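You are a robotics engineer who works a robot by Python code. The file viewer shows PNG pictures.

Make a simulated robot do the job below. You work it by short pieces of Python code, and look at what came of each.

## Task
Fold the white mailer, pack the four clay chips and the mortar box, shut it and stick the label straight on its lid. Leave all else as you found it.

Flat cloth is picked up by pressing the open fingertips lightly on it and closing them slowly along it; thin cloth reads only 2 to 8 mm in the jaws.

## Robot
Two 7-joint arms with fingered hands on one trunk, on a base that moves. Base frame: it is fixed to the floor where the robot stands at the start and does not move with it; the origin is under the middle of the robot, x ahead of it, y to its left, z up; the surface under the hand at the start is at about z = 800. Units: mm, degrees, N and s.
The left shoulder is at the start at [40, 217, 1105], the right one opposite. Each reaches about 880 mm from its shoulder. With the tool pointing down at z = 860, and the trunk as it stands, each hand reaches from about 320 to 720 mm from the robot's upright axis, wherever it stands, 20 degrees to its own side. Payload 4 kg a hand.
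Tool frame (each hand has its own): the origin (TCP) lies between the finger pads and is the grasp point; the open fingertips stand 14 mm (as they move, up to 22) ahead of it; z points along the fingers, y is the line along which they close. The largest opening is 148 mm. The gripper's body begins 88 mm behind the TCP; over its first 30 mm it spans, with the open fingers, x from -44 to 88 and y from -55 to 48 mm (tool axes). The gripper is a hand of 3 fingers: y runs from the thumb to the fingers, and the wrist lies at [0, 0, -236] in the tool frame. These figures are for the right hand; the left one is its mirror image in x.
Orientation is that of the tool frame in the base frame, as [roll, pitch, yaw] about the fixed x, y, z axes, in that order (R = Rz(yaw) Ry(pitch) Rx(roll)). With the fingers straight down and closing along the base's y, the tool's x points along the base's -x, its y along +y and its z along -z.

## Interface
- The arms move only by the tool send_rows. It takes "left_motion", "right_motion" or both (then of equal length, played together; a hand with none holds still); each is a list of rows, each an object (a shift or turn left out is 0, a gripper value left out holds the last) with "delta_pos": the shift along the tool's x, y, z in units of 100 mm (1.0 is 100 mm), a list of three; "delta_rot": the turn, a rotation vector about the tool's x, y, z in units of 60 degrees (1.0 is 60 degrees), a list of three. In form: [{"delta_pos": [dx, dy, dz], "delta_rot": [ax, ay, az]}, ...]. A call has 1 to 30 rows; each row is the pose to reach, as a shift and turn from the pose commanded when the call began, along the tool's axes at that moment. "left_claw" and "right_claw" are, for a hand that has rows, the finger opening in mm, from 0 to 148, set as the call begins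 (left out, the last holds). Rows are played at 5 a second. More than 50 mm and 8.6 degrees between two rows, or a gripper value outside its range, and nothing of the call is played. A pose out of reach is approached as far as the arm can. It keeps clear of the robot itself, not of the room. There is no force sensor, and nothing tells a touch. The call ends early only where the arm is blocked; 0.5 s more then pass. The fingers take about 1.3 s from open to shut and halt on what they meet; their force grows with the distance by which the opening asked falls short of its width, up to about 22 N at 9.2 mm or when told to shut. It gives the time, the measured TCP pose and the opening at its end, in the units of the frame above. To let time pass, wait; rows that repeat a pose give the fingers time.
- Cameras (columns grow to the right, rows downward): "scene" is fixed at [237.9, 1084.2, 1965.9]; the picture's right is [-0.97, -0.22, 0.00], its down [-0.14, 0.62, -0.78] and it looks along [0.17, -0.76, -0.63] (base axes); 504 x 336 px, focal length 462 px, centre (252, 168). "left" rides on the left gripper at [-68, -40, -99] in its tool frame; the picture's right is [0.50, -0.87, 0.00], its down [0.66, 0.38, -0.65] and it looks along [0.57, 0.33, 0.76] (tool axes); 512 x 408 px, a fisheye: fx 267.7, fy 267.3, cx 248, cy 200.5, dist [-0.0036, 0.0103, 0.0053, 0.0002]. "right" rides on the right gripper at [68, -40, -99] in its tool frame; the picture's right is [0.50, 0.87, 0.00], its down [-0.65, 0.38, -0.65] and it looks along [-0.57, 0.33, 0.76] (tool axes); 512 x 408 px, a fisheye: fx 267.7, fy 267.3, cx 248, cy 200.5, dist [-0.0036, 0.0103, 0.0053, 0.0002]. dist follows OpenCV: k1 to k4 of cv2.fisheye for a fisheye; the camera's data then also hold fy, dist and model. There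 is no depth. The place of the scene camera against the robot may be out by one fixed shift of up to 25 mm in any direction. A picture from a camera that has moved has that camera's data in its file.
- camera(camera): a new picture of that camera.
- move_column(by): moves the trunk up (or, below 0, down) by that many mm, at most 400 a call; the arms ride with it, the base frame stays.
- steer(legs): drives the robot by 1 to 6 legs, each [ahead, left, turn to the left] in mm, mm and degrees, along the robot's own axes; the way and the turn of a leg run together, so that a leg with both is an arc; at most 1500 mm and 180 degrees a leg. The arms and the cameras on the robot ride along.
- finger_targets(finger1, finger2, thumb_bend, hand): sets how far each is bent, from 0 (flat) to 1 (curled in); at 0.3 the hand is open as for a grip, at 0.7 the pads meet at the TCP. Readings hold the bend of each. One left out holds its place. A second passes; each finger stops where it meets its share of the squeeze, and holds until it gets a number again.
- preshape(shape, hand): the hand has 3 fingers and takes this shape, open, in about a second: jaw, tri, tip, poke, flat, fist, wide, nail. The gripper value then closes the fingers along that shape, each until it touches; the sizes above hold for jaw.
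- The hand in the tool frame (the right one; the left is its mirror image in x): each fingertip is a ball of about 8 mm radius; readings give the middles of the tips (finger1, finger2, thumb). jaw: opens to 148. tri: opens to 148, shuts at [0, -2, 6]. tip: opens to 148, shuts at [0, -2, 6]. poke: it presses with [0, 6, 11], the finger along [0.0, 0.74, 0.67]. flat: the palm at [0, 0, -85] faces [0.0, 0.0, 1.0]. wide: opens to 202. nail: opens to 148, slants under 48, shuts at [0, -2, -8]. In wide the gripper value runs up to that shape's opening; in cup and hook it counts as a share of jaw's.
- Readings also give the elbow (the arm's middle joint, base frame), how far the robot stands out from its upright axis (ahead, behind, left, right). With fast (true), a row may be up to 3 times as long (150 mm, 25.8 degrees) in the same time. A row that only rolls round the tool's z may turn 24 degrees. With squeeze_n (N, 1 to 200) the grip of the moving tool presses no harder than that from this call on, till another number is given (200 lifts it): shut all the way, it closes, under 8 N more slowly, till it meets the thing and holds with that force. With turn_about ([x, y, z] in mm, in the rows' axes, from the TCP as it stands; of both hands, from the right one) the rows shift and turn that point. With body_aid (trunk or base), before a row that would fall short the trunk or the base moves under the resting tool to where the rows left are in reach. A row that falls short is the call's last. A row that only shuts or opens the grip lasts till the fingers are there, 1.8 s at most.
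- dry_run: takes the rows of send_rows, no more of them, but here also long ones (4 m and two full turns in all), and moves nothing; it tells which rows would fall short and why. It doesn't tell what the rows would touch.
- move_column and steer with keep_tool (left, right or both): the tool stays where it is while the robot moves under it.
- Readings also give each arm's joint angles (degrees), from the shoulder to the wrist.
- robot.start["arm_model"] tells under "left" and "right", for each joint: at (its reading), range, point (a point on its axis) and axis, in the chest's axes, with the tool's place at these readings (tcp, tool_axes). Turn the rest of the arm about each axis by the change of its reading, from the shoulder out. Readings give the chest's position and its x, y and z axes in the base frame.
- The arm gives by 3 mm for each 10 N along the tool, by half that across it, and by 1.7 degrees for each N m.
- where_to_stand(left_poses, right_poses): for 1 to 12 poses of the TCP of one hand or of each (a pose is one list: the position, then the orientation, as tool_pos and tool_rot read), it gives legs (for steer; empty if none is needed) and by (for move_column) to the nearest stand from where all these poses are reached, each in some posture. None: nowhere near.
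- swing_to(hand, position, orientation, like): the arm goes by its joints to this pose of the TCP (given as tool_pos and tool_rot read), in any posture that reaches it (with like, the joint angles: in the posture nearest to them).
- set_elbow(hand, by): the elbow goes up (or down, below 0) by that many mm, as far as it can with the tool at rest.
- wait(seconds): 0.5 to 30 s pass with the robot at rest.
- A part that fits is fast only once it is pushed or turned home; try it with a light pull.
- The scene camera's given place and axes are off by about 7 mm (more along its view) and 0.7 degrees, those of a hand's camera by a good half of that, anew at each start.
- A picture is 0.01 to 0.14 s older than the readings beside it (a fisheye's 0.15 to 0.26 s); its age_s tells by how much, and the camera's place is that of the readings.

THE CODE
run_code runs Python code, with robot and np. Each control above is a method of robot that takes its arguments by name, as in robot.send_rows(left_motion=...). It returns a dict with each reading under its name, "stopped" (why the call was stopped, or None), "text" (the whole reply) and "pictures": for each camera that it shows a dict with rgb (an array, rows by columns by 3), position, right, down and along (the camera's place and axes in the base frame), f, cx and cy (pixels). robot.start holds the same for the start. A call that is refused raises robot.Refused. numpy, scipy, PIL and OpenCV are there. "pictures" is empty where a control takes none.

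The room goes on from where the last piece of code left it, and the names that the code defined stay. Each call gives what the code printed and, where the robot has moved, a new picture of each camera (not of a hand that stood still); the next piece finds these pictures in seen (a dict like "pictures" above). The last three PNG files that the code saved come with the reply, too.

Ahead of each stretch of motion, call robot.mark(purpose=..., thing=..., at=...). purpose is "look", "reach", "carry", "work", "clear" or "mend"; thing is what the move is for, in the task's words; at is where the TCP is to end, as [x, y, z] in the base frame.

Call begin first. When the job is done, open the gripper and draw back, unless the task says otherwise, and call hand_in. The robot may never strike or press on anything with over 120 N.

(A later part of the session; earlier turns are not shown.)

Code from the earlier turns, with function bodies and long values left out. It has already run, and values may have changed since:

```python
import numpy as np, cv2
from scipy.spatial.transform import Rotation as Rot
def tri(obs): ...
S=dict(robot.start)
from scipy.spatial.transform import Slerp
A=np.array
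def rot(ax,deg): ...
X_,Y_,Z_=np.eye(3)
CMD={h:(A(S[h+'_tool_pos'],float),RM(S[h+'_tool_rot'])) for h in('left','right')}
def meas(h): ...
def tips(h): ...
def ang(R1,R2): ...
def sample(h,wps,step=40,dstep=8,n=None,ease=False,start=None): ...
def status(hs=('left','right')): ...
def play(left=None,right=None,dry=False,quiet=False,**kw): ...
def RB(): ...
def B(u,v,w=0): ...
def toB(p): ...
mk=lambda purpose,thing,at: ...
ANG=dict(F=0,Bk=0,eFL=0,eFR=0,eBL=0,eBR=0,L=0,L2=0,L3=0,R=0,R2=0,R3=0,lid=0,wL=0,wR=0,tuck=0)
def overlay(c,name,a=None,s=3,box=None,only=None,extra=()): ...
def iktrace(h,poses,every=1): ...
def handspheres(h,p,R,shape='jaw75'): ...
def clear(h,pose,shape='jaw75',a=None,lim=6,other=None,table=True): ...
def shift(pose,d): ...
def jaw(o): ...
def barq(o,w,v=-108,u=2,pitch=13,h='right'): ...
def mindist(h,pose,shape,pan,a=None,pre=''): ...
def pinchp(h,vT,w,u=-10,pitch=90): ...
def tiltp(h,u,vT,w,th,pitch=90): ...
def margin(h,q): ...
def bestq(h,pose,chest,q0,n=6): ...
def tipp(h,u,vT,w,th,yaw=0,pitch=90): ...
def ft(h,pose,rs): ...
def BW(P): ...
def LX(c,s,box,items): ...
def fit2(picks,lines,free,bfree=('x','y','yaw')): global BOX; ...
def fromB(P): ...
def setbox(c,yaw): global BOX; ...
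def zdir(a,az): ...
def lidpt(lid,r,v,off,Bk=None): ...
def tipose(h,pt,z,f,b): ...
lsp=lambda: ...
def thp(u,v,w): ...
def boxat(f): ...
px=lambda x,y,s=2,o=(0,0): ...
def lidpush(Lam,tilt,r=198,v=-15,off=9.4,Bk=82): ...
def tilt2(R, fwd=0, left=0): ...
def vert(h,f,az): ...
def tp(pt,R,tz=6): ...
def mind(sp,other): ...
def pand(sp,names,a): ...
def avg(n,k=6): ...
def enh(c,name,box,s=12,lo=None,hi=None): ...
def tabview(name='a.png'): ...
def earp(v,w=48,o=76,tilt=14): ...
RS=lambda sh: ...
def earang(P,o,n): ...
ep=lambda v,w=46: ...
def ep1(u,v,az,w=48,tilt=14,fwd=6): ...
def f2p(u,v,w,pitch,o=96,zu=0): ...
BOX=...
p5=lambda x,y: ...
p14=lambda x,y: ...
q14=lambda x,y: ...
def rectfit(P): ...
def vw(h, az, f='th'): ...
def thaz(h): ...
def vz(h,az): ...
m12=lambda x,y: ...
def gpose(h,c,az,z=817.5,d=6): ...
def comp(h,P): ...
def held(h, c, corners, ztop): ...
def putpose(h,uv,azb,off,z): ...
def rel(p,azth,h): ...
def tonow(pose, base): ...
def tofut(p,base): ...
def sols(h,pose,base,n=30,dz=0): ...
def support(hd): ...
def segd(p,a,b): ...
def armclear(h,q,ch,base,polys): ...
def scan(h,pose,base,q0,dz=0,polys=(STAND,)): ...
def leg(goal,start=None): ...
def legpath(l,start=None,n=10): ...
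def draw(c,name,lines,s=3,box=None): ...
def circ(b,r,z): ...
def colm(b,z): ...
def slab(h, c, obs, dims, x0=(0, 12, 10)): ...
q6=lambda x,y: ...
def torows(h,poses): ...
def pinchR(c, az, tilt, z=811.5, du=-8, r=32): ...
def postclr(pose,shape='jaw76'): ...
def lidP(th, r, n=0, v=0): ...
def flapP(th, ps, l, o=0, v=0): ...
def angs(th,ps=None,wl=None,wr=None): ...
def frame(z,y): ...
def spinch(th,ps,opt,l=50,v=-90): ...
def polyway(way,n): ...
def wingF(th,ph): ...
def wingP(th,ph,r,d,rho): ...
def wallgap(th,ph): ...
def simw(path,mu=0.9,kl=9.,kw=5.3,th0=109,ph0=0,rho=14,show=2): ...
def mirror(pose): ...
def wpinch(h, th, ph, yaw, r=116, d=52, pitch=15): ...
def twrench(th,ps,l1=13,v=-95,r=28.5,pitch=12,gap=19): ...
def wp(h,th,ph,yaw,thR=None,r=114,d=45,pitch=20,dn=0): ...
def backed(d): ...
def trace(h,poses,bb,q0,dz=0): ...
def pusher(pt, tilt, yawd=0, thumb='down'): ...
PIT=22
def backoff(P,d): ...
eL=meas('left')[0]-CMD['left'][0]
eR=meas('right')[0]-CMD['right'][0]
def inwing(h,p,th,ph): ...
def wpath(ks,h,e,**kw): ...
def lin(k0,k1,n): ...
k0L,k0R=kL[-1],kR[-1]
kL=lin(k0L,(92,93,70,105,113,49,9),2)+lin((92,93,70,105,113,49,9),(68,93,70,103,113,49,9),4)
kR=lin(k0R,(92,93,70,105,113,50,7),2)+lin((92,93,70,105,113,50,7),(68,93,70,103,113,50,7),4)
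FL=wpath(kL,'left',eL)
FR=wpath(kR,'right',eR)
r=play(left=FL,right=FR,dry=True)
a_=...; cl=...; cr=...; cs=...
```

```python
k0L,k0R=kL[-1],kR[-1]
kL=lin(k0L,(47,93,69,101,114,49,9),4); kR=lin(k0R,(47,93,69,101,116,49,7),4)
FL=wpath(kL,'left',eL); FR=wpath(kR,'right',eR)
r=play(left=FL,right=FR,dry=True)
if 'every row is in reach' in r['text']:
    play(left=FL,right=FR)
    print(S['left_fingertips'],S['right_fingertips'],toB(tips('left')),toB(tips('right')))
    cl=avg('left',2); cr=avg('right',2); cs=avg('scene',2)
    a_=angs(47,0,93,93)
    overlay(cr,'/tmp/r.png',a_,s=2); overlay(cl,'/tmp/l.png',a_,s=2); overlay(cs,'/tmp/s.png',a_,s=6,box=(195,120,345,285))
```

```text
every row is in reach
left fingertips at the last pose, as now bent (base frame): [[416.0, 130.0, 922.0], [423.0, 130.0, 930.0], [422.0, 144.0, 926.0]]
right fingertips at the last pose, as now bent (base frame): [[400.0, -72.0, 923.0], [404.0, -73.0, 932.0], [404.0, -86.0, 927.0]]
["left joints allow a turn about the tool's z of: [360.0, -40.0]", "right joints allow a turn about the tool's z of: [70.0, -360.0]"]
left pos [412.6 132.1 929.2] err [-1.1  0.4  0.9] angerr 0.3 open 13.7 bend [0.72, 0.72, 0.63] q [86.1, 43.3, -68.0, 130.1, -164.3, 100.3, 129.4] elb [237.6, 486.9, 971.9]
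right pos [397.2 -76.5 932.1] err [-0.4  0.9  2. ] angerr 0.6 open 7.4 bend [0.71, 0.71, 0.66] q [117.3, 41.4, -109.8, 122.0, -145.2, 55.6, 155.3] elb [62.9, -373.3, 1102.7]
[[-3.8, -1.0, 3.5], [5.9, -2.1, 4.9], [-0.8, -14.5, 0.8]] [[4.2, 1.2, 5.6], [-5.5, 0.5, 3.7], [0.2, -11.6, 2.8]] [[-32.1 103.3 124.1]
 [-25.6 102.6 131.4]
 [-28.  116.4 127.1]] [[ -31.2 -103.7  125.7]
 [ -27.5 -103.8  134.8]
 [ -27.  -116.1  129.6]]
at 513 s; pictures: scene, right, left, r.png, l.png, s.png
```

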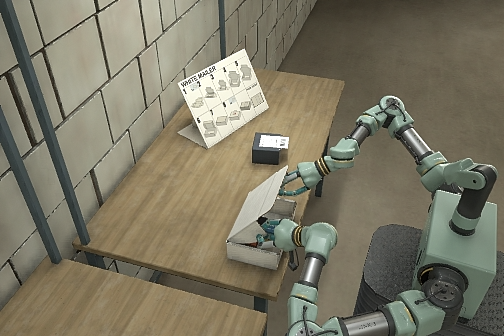

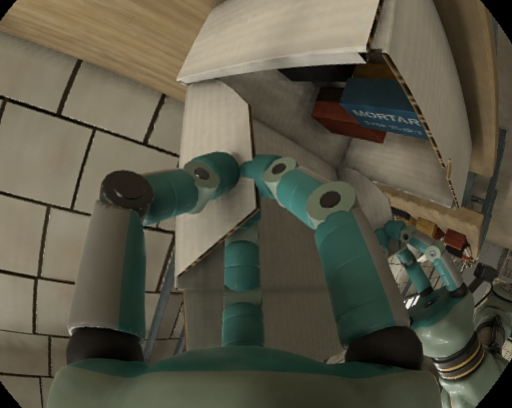

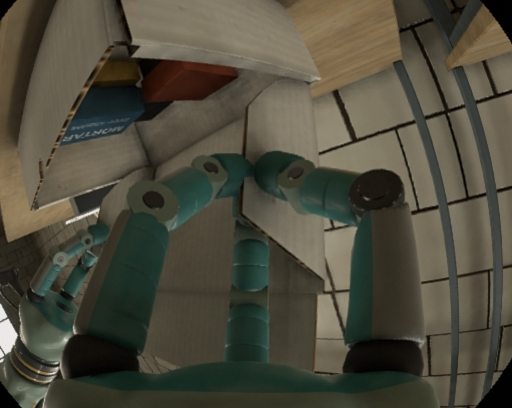

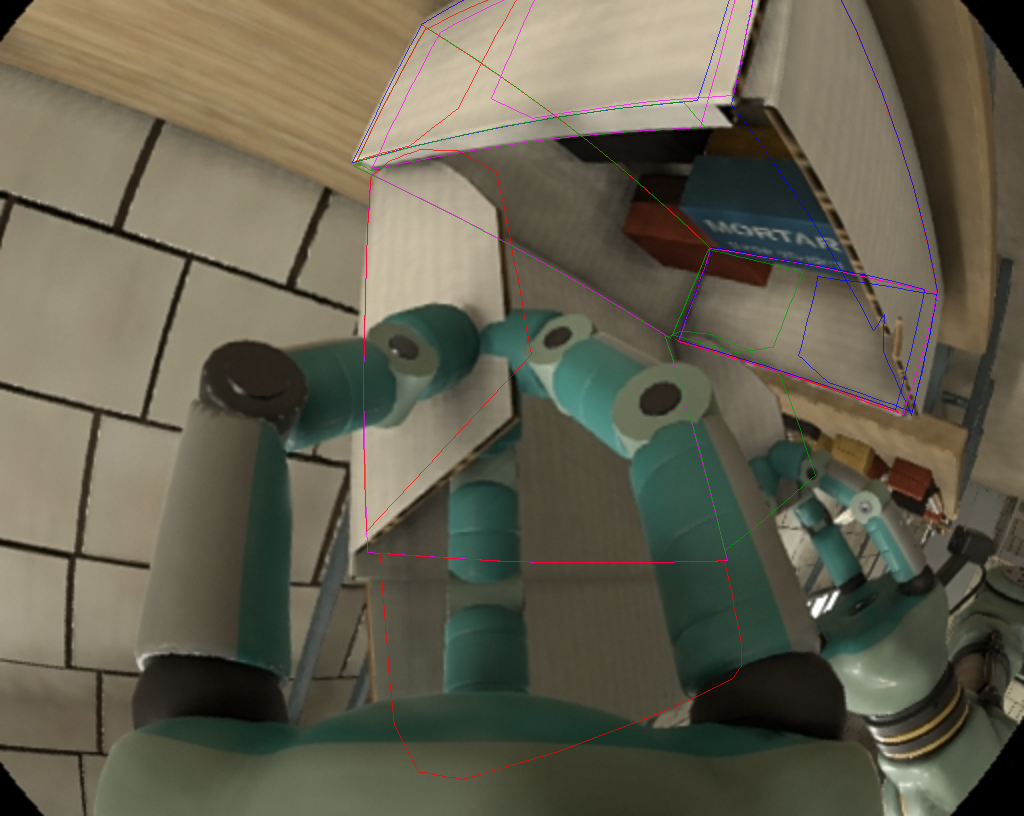

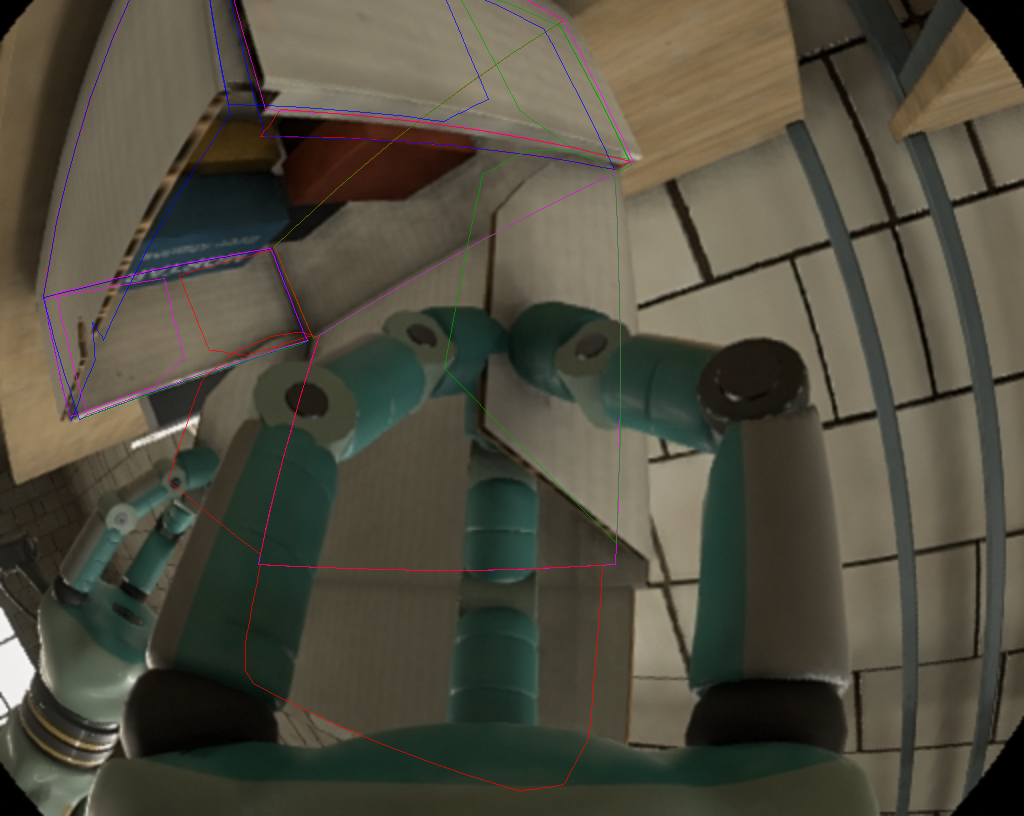

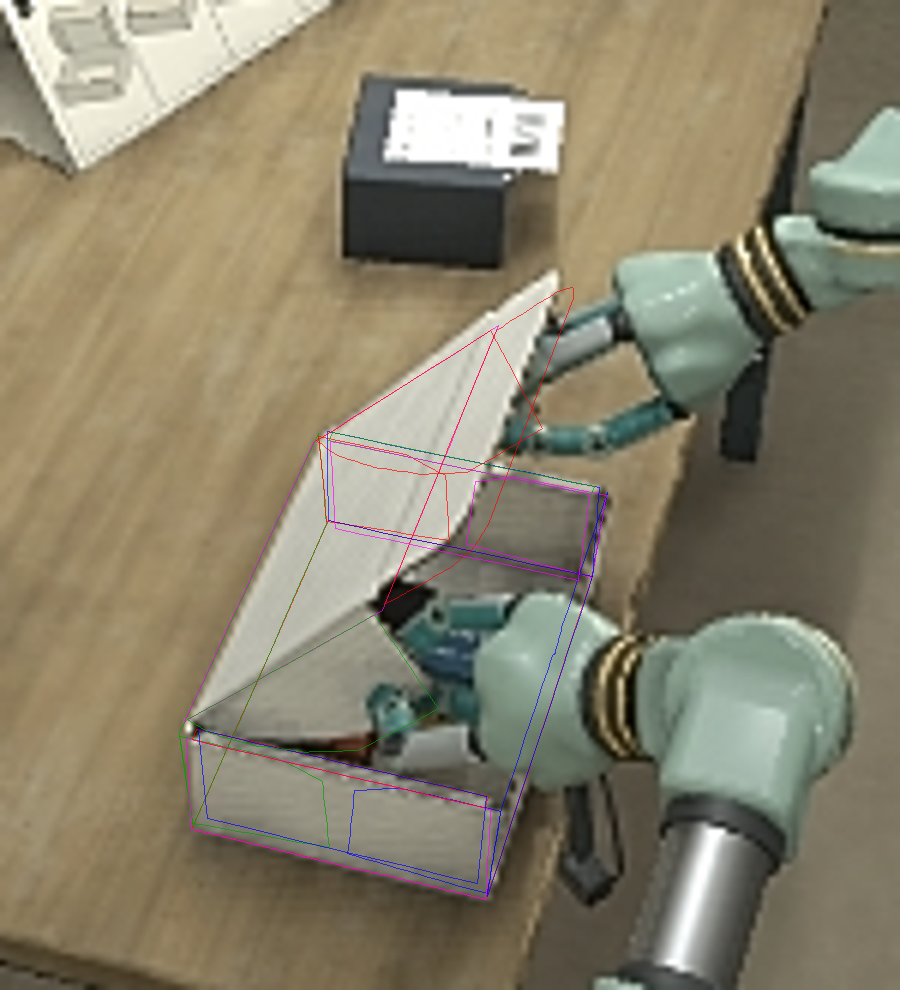

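```python
ANG.update(angs(50,0,92,92))
cl=avg('left',4); cr=avg('right',4); cs=avg('scene',4)
enh(cr,'/tmp/r.png',(300,0,500,230),5); enh(cl,'/tmp/l.png',(10,0,210,230),5); enh(cs,'/tmp/s.png',(215,150,315,280),9)
```

```text
at 513 s; pictures: r.png, l.png, s.png
```

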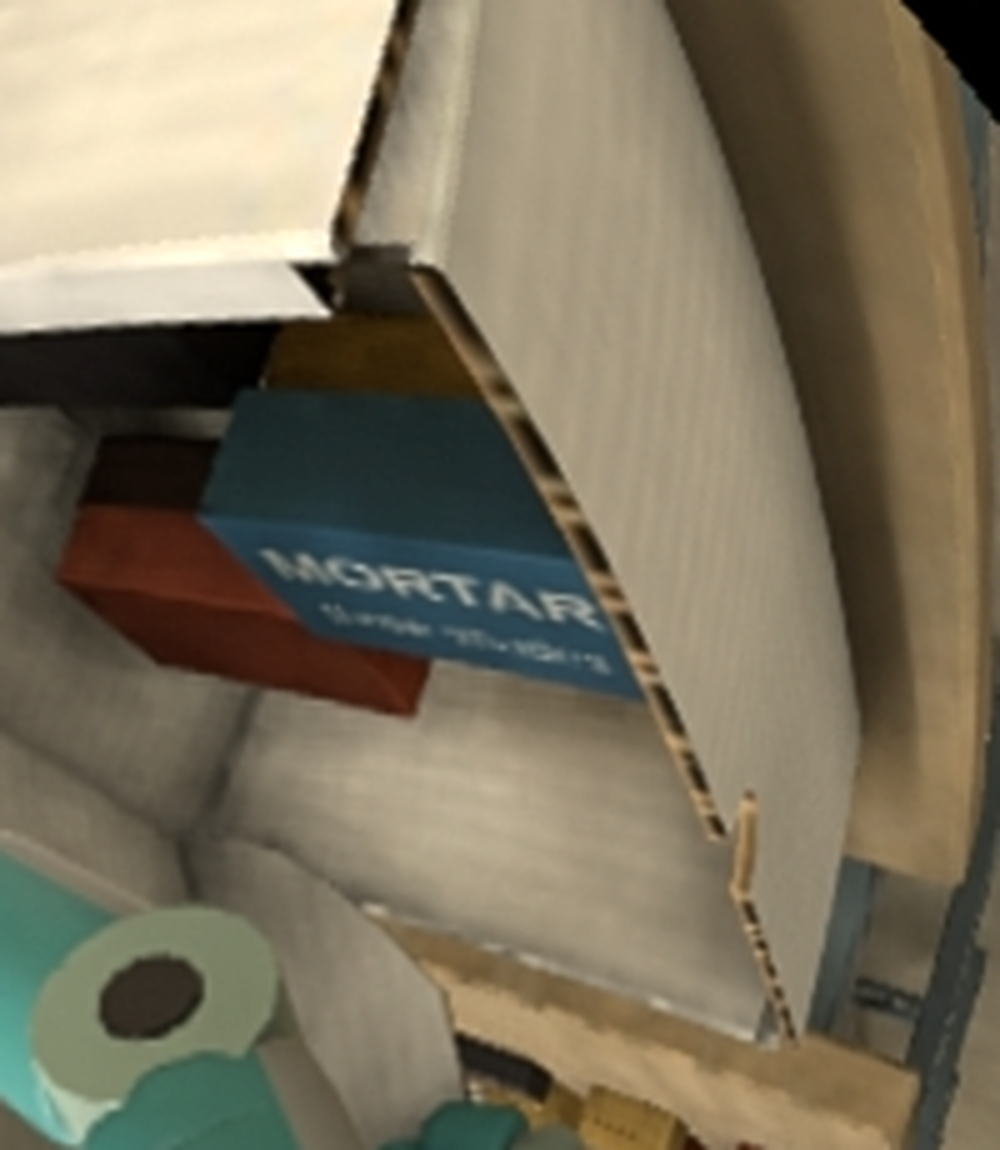

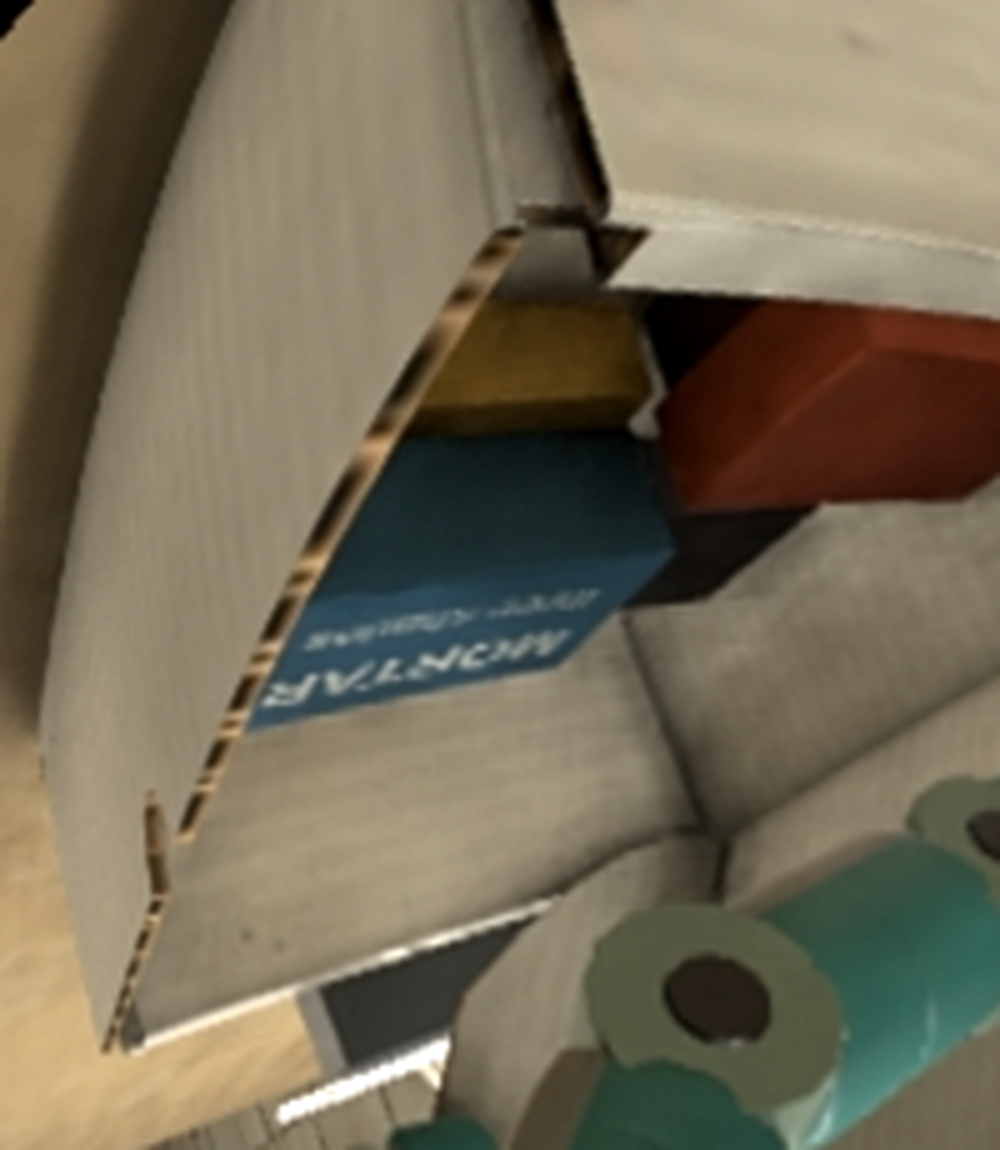

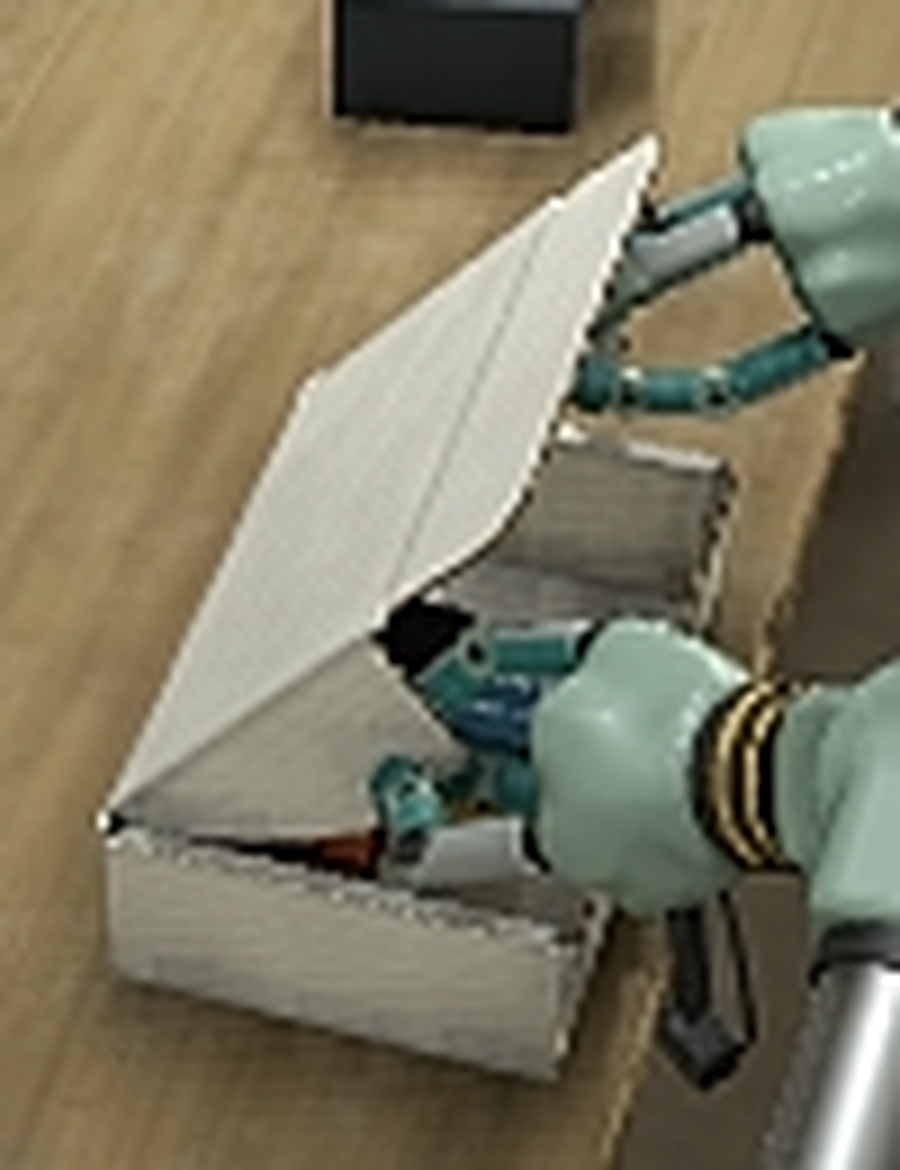

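```python
oR_=(300,0); oL_=(10,0); oS_=(215,150)
def t2(a,b_):
    X,e=tri([(cr,*px(*a,5,oR_)),(cl,*px(*b_,5,oL_))]); return toB(X),np.round(e,1)
print('front top right',t2((425,272),(110,1050)))
print('front top left',t2((790,1042),(508,234)))
print('notch right',t2((716,832),(160,895)),'notch left',t2((742,898),(187,836)),'notch bottom',t2((750,795),(153,795)))
print('right wall inner top front',t2((330,312),(135,1045)),'left',t2((762,1040),(603,285)))
for nm,a,b_ in(('tuck crease L',(cl,*px(640,586)),(cs,*px(385,618,9,oS_))),('tuck crease R',(cr,*px(362,578)),(cs,*px(556,205,9,oS_))),('back top L',(cl,*px(640,160)),(cs,*px(105,822,9,oS_))),('back top R',(cr,*px(352,160)),(cs,*px(312,378,9,oS_)))):
    X,e=tri([a,b_]); print(nm,toB(X),np.round(e,1))
```

```text
front top right (array([ -91.8, -119. ,   71.1]), array([0.5, 0.5]))
front top left (array([-89.6, 126.3,  71.5]), array([0.4, 0.4]))
notch right (array([-91.3,  -8.9,  71.3]), array([0.1, 0.1])) notch left (array([-91.3,  18.3,  72. ]), array([0.1, 0.1])) notch bottom (array([-91.2,   4.2,  61.1]), array([0.2, 0.2]))
right wall inner top front (array([ -85.4, -118. ,   72.9]), array([0.7, 0.7])) left (array([-83. , 124.7,  73.8]), array([0.2, 0.2]))
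tuck crease L [-16.3 115.1 199.7] [1.5 1.5]
tuck crease R [ -16.9 -110.4  198.2] [0.9 0.9]
back top L [ 81.3 125.1  76.2] [4. 4.]
back top R [  82.1 -125.9   72.3] [0.1 0.1]
at 513 s; pictures: none, as the robot has not moved
```

```python
HG=A([84.,73.5]); LL=160.; VC=3.5; EF=A([-91,72.])
def flapP(th,ps,l,o=0,v=VC):
    a=np.radians(th-ps); return lidP(th,LL,0,v)+A([-l*np.cos(a)+o*np.sin(a),0,l*np.sin(a)+o*np.cos(a)])
TIPS=A([[7,4,6],[-7,4,6],[0,-8,6.]])
def Rpush(tilt,yawd=0): return RB()@rot(Z_,yawd)@rot(Y_,-tilt)@vz('right',0)
def fpush(th,ps,l,tilt,yawd=0,gap=0,v=VC):
    R=Rpush(tilt,yawd); a=np.radians(th-ps); n=RB()@A([np.sin(a),0,np.cos(a)]); c=A([0,-2,6.])
    o=9.7+max(-(R@(t-c))@n for t in TIPS)+gap
    return (B(*flapP(th,ps,l,o,v))-R@c,R)
def brace(dz=0,tilt=20,du=3):
    R=Rpush(tilt); return (B(HG[0]+du,VC,HG[1]+9.5+dz)-R@A([0,4,6.]),R)
YW=20
K=[(52,0,56,12),(30,1,56,18),(5,3,56,26),(1.6,21,52,32),(4.3,44,45,38),(10,58,43,43),(17,70,41,47),(25,83,39,50),(30,93,38,52),(28,101,38,52),(19,100,38,52)]
b=S['robot x, y, heading']
for yw in(10,25):
    print('yaw',yw); trace('right',[fpush(*k,yw) for k in K[::2]],b,[110,20,-110,110,-120,70,70])
print('brace'); trace('left',[brace()],b,[100,12,-90,60,-120,90,5])
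for k in K: print(k,toB(fpush(*k,20)[0]))
```

```text
yaw 10
    e0.0 m22 [ 122.9   -1.1  -90.    48.1 -116.1  126.4   -8.7] elb [ 147.7 -129.4 1178.3]
    e0.0 m31 [ 117.1   16.6  -95.2  113.1 -118.7   93.3   54.2] elb [ 142.  -242.9 1141. ]
    e0.0 m21 [ 124.2   13.8 -113.   123.3 -130.7   74.2   80.8] elb [ 130.1 -224.9 1173.3]
    e0.0 m18 [ 128.7   13.  -116.6  126.  -139.6   72.9   89.5] elb [ 116.2 -218.2 1196.1]
    e0.0 m20 [ 131.    13.5 -117.2  124.1 -141.9   71.7   89.8] elb [ 106.8 -219.8 1206.8]
    e0.0 m15 [ 127.    12.2 -119.   126.5 -149.3   75.    94. ] elb [ 124.3 -215.3 1186.7]
yaw 25
    e0.0 m23 [ 122.6   -0.   -90.    47.7 -112.6  124.6  -23.2] elb [ 148.  -136.6 1177.1]
    e0.0 m30 [ 114.7   20.8  -93.3  113.7 -115.6   87.8   39. ] elb [ 137.5 -268.5 1125.9]
    e0.0 m20 [ 121.8   20.8 -112.   124.3 -128.5   64.3   66.2] elb [ 121.3 -267.9 1155.5]
    e0.0 m17 [ 124.1   22.4 -113.7  127.1 -139.2   62.5   74.7] elb [ 110.1 -276.  1165.5]
    e0.0 m19 [ 125.5   23.6 -113.5  125.  -141.4   60.4   75.1] elb [ 102.5 -281.6 1171.1]
    e0.0 m14 [ 119.7   23.5 -113.2  127.3 -149.9   64.8   77.1] elb [ 120.  -284.6 1141.4]
brace
    e0.0 m25 [ 103.     2.5  -90.2   46.6 -129.   104.5   17.2] elb [ 265.6  237.1 1062.2]
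(52, 0, 56, 12) [-38.8   2.4 259.4]
(30, 1, 56, 18) [-99.8   2.2 198.9]
(5, 3, 56, 26) [-135.1    2.   106.5]
(1.6, 21, 52, 32) [-133.5    1.8   76. ]
(4.3, 44, 45, 38) [-122.3    1.7   68.9]
(10, 58, 43, 43) [-115.8    1.6   79.8]
(17, 70, 41, 47) [-108.     1.5   96.9]
(25, 83, 39, 50) [-96.6   1.5 116.2]
(30, 93, 38, 52) [-87.1   1.5 126.7]
(28, 101, 38, 52) [-85.1   1.5 117.8]
(19, 100, 38, 52) [-91.1   1.5  92.1]
at 513 s; pictures: none, as the robot has not moved
```

```python
cnew=B(-2.5,3.5,0); BOX['c']=BOX['c']+(cnew-B(0,0,0)); ANG['Bk']=86.5; ANG['F']=85; HG=A([86.5,73.5]); VC=0; EF=A([-88.5,72.])
def fpush(th,ps,l,tilt,yawd=20,gap=0,v=0):
    R=Rpush(tilt,yawd); a=np.radians(th-ps); n=RB()@A([np.sin(a),0,np.cos(a)]); c=A([0,-2,6.])
    o=9.7+max(-(R@(t-c))@n for t in TIPS)+gap
    return (B(*flapP(th,ps,l,o,v))-R@c,R)
ANG.update(angs(51,0,90,90))
vb=RB()@Y_; ub=RB()@X_
P0=CMD['right']; zt=P0[1][:,2]
ex=[shift(P0,-vb*2),shift(P0,-vb*4-zt*8),shift(P0,-vb*12-zt*34),shift(P0,-vb*40-zt*55)]
TP=fpush(52,0,56,12,gap=22)
sl=Slerp([0,1],Rot.from_matrix([P0[1],TP[1]])); print(ang(P0[1],TP[1]))
mv=sample('right',[(B(-85,-185,185),sl(0.2).as_matrix()),(B(-70,-175,265),sl(0.5).as_matrix()),(B(-40,-110,298),sl(0.78).as_matrix()),(B(-25,-40,292),sl(0.95).as_matrix()),TP],start=ex[-1],step=45,dstep=8.2)
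oth=handspheres('left',*meas('left'),'jaw8')
for P in ex+mv:
    s_=clear('right',shift(P,eR),'jaw28',lim=15,other=oth)
    if s_: print(toB(P[0]),s_)
print(len(mv)); iktrace('right',ex+mv,3); play(right=ex+mv,dry=True);
```

```text
100.31316316552747
[ -30.1 -112.5  130.1] thtip/wR:5 f1tip/wR:7 f2tip/wR:9 f12/wR:9 th2/wR:10 f22/wR:10 f21/wR:13
[ -36.4 -117.2  134.3] f2tip/wR:5 f1tip/wR:5 f22/wR:5 f12/wR:8 thtip/wR:10 f21/wR:13 th2/wR:14
[ -56.6 -133.8  148.2] f2tip/wR:6 f22/wR:10 f1tip/wR:12
13
0 e0.0 [ 116.7   41.6 -110.2  120.8 -143.9   53.9  154. ] elb [  61.7 -376.8 1102. ] wr [-213.5 -190.8  255.6]
3 e0.0 [ 124.2   53.1 -111.8  127.1 -134.1   52.5  145. ] elb [  -5.9 -419.  1106.9] wr [-256.3 -247.1  284.9]
6 e0.1 [ 131.1   53.1 -111.3  115.2  -97.9   54.7   92.6] elb [ -22.4 -416.  1130.8] wr [-231.8 -277.6  351.9]
9 e0.0 [ 134.3   42.3 -107.8   93.5  -81.6   75.9   47.4] elb [  10.2 -370.6 1175.7] wr [-181.8 -265.1  446.3]
12 e0.0 [ 135.    24.  -109.9   70.2  -79.1   94.8   13.3] elb [  65.5 -277.2 1216.8] wr [-122.9 -191.1  503.4]
15 e0.1 [ 132.7   -0.2 -116.6   41.2  -82.   114.2  -21.5] elb [ 117.7 -133.4 1218.1] wr [-75.  -66.3 520.7]
16 e0.1 [ 130.2   -7.8 -118.3   33.3  -83.1  117.2  -27.5] elb [ 131.9  -87.  1200.3] wr [-65.2 -17.9 503.4]
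every row is in reach
right fingertips at the last pose, as now bent (base frame): [[418.0, 29.0, 1066.0], [416.0, 39.0, 1068.0], [429.0, 36.0, 1072.0]]
at 513 s; pictures: scene
```

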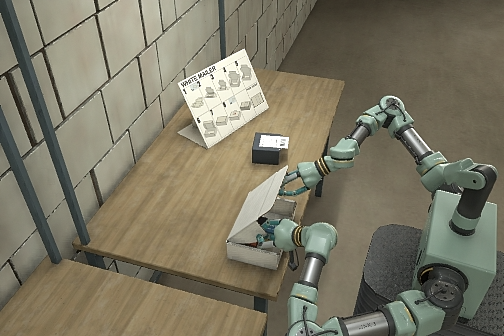

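```python
L0=CMD['left']
mk('reach','tuck flap of the mailer',fpush(51,0,56,12)[0])
play(right=[ex[0]]+ex,left=[shift(L0,vb*1.5),shift(L0,vb*3)],right_claw=30,quiet=True)
mvc=[shift(P,-eR) for P in mv]
play(right=mvc,right_claw=0,squeeze_n=22)
status(['left'])
cl=avg('left',2); cr=avg('right',2); cs=avg('scene',2)
overlay(cr,'/tmp/r.png',s=2); overlay(cl,'/tmp/l.png',s=2); overlay(cs,'/tmp/s.png',s=6,box=(195,120,345,285))
```

```text
["right joints allow a turn about the tool's z of: [200.0, -140.0]"]
right pos [ 421.6   29.9 1071.7] err [ 4.7  1.5 -3.3] angerr 0.0 open 0.1 bend [0.71, 0.71, 0.7] q [130.6, -7.0, -117.8, 35.3, -83.0, 115.9, -25.9] elb [133.5, -91.8, 1206.5]
left pos [413.3 136.9 928.8] err [-0.6  2.2  0.5] angerr 0.2 open 13.7 bend [0.72, 0.72, 0.63] q [85.5, 43.8, -67.9, 130.3, -164.2, 99.7, 129.4] elb [239.4, 493.7, 971.1]
at 518 s; pictures: scene, right, left, r.png, l.png, s.png
```

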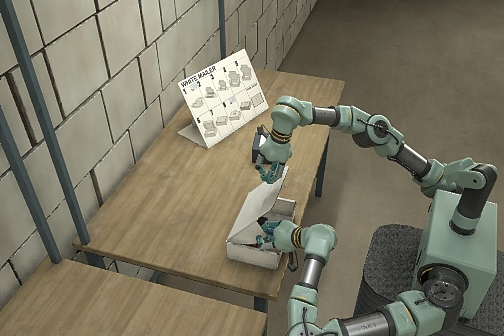

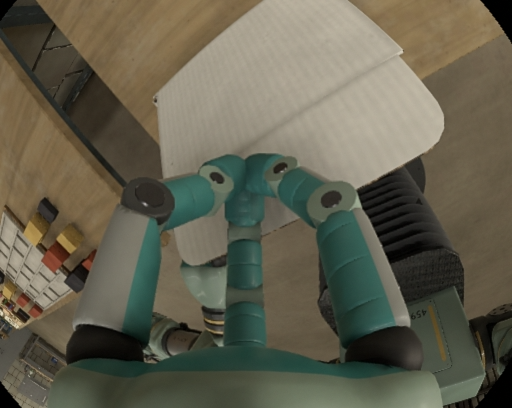

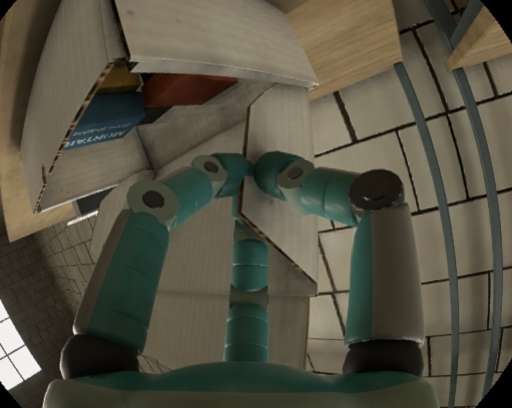

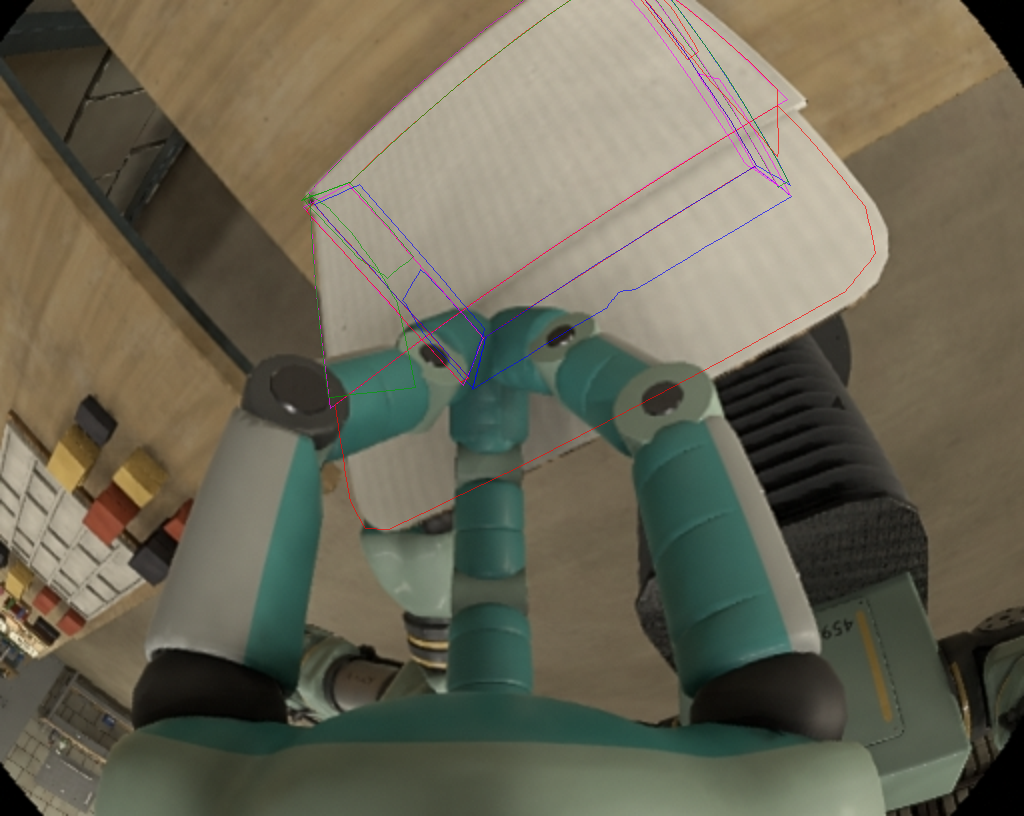

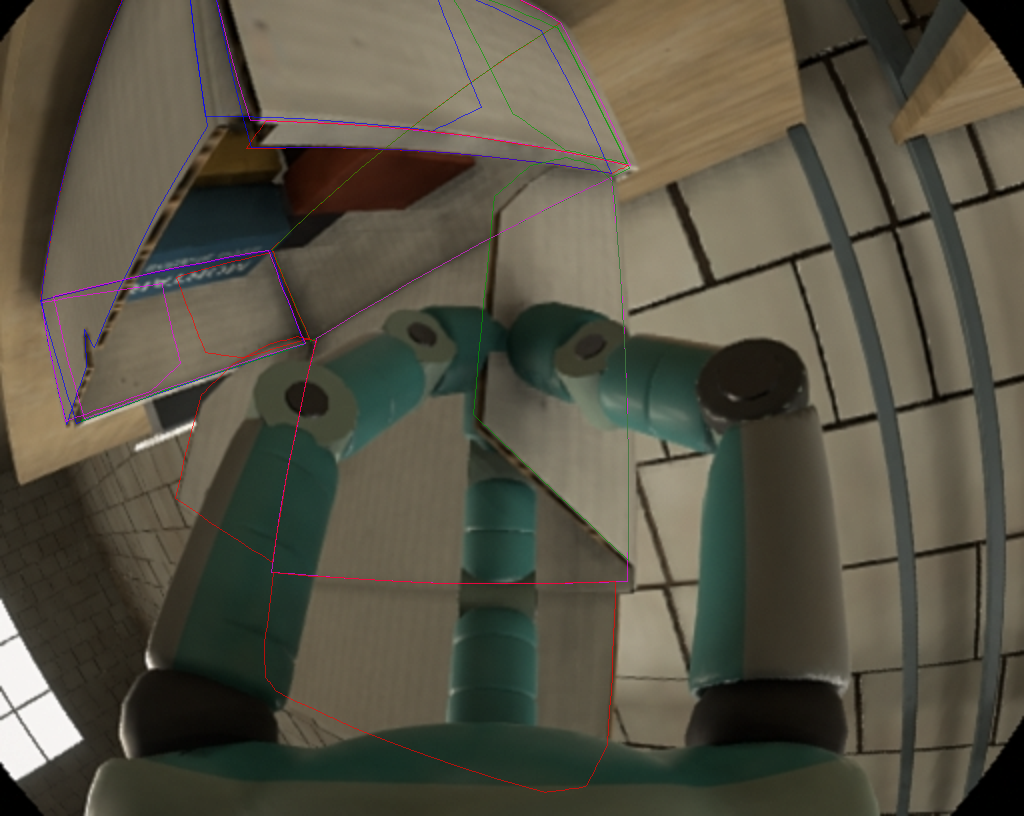

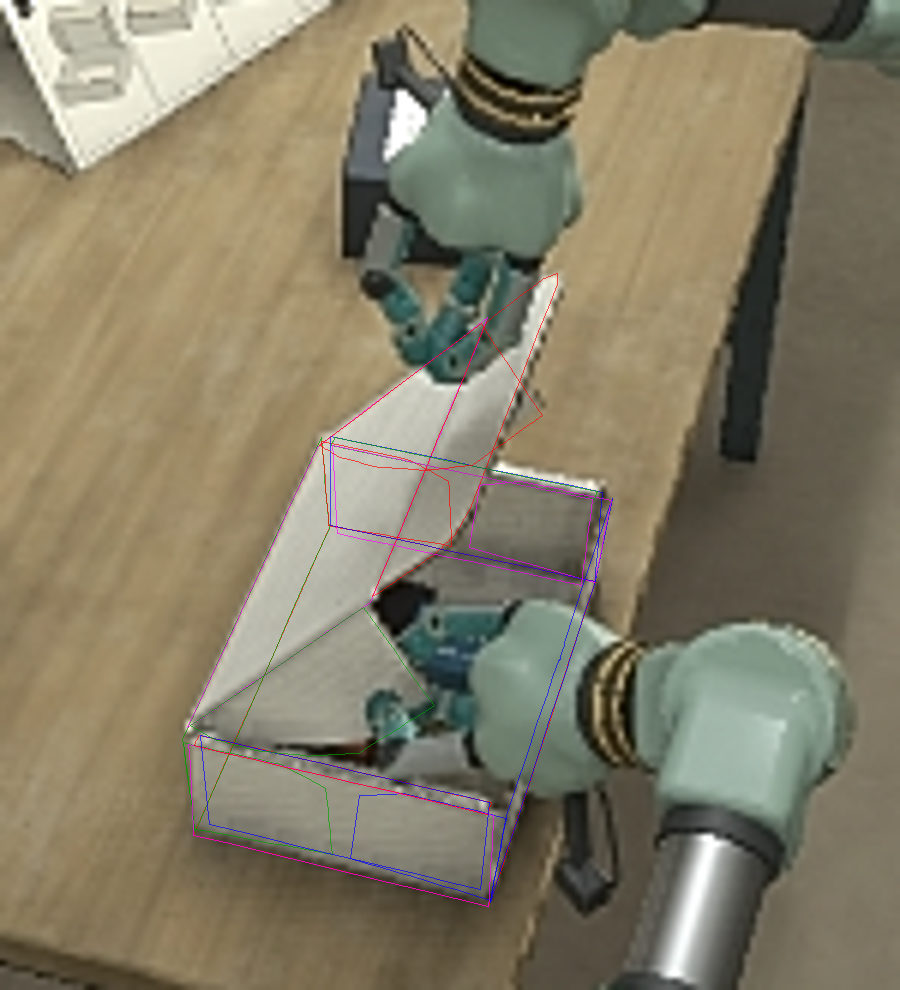

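```python
eR0=meas('right')[0]-CMD['right'][0]; eR1=A([1.5,1,-0.5]); eL=A([0,1.,0])
ef=lambda th: eR1+(eR0-eR1)*np.clip((th-5)/47,0,1)
T1=[shift(fpush(52,0,56,12,gap=8),-eR0),shift(fpush(51,0,56,12,gap=0),-eR0)]
L0=CMD['left']; zt=L0[1][:,2]
exL=[L0,shift(L0,vb*1),shift(L0,vb*3-zt*8),shift(L0,vb*11-zt*34),shift(L0,vb*40-zt*55)]
def brace(dz=0,tilt=20,du=3):
    R=Rpush(tilt); return (B(HG[0]+du,0,HG[1]+9.5+dz)-R@A([0,4,6.]),R)
BH=brace(14)
sl=Slerp([0,1],Rot.from_matrix([L0[1],BH[1]])); print(ang(L0[1],BH[1]))
mvL=sample('left',[(B(-45,190,170),sl(0.25).as_matrix()),(B(20,150,170),sl(0.55).as_matrix()),(B(75,60,140),sl(0.87).as_matrix()),BH],start=exL[-1],step=45,dstep=8.2)
ks=lin((51,0,56,12),(30,1,56,18),3)+lin((30,1,56,18),(6,3,56,26),4)
dn=[shift(fpush(*k),-ef(k[0])) for k in ks]
print(len(mvL))
for i,P in enumerate(mvL):
    k=ks[min(i,len(ks)-1)]; s_=clear('left',P,'jaw8',angs(k[0],k[1]),lim=20,other=handspheres('right',*dn[min(i,len(dn)-1)],'shut'))
    if s_: print(i,toB(P[0]),s_)
iktrace('left',exL+mvL,3)
r=play(left=exL+mvL,right=[T1[1]]*5+dn,dry=True)
```

```text
84.02047475693348
11
10 [ 91.2   0.  104. ] f1tip/lid:14 f2tip/lid:14 f1tip/Bk:14 f2tip/Bk:14 f22/lid:16 f12/lid:16 f12/Bk:17 f22/Bk:17
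0 e0.1 [  91.5   44.9  -76.4  129.2 -161.    93.   135.7] elb [233.6 500.1 997.2] wr [-213.   180.5  254. ]
3 e0.0 [  94.2   49.1  -74.6  134.4 -157.5   95.4  135.4] elb [ 218.3  523.  1009.9] wr [-239.6  202.7  272. ]
6 e0.0 [  99.    57.6  -72.3  126.6 -135.6   89.1  108.4] elb [ 181.3  566.2 1026. ] wr [-214.4  263.2  317.4]
9 e0.0 [ 105.7   46.3  -79.9  104.8 -125.3   92.8   75. ] elb [ 218.   509.6 1061.9] wr [-127.7  229.4  354.7]
12 e0.0 [ 109.3   27.2  -89.5   79.6 -121.1   97.2   46.8] elb [ 256.4  397.6 1095. ] wr [-46.6 133.1 361.5]
15 e0.1 [ 106.7    1.5  -98.2   44.9 -118.9  100.4   18.2] elb [ 259.4  233.6 1084.8] wr [ 10.5  -0.  325.5]
every row is in reach
left fingertips at the last pose, as now bent (base frame): [[529.0, 27.0, 900.0], [531.0, 17.0, 899.0], [541.0, 22.0, 907.0]]
right fingertips at the last pose, as now bent (base frame): [[305.0, 35.0, 903.0], [302.0, 45.0, 903.0], [311.0, 42.0, 908.0]]
at 518 s; pictures: scene
```

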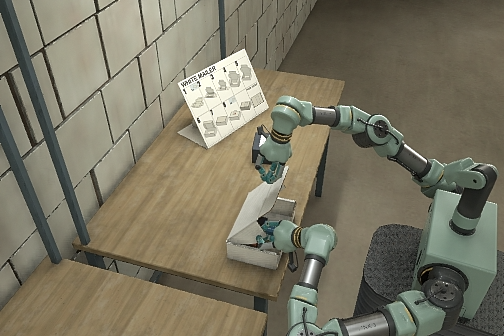

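```python
mk('work','lid of the mailer',dn[-1][0])
play(right=T1,quiet=True)
play(left=exL,left_claw=30)
status(['right'])
cl=avg('left',2); cr=avg('right',2); cs=avg('scene',2)
overlay(cr,'/tmp/r.png',s=2); overlay(cl,'/tmp/l.png',s=2); overlay(cs,'/tmp/s.png',s=6,box=(195,120,345,285))
```

```text
["left joints allow a turn about the tool's z of: [350.0, -60.0]"]
left pos [373.6 194.4 958. ] err [-2.  -1.6  0.4] angerr 0.2 open 29.5 bend [0.62, 0.62, 0.62] q [87.7, 53.9, -61.1, 138.7, -154.9, 101.6, 127.1] elb [198.9, 545.8, 988.4]
right pos [ 391.3   33.7 1060.7] err [-0.4  2.7  0.1] angerr 0.1 open 0.1 bend [0.71, 0.71, 0.7] q [133.3, -0.2, -113.5, 53.7, -81.7, 107.6, -11.9] elb [115.2, -131.3, 1225.3]
at 522 s; pictures: scene, right, left, r.png, l.png, s.png
```

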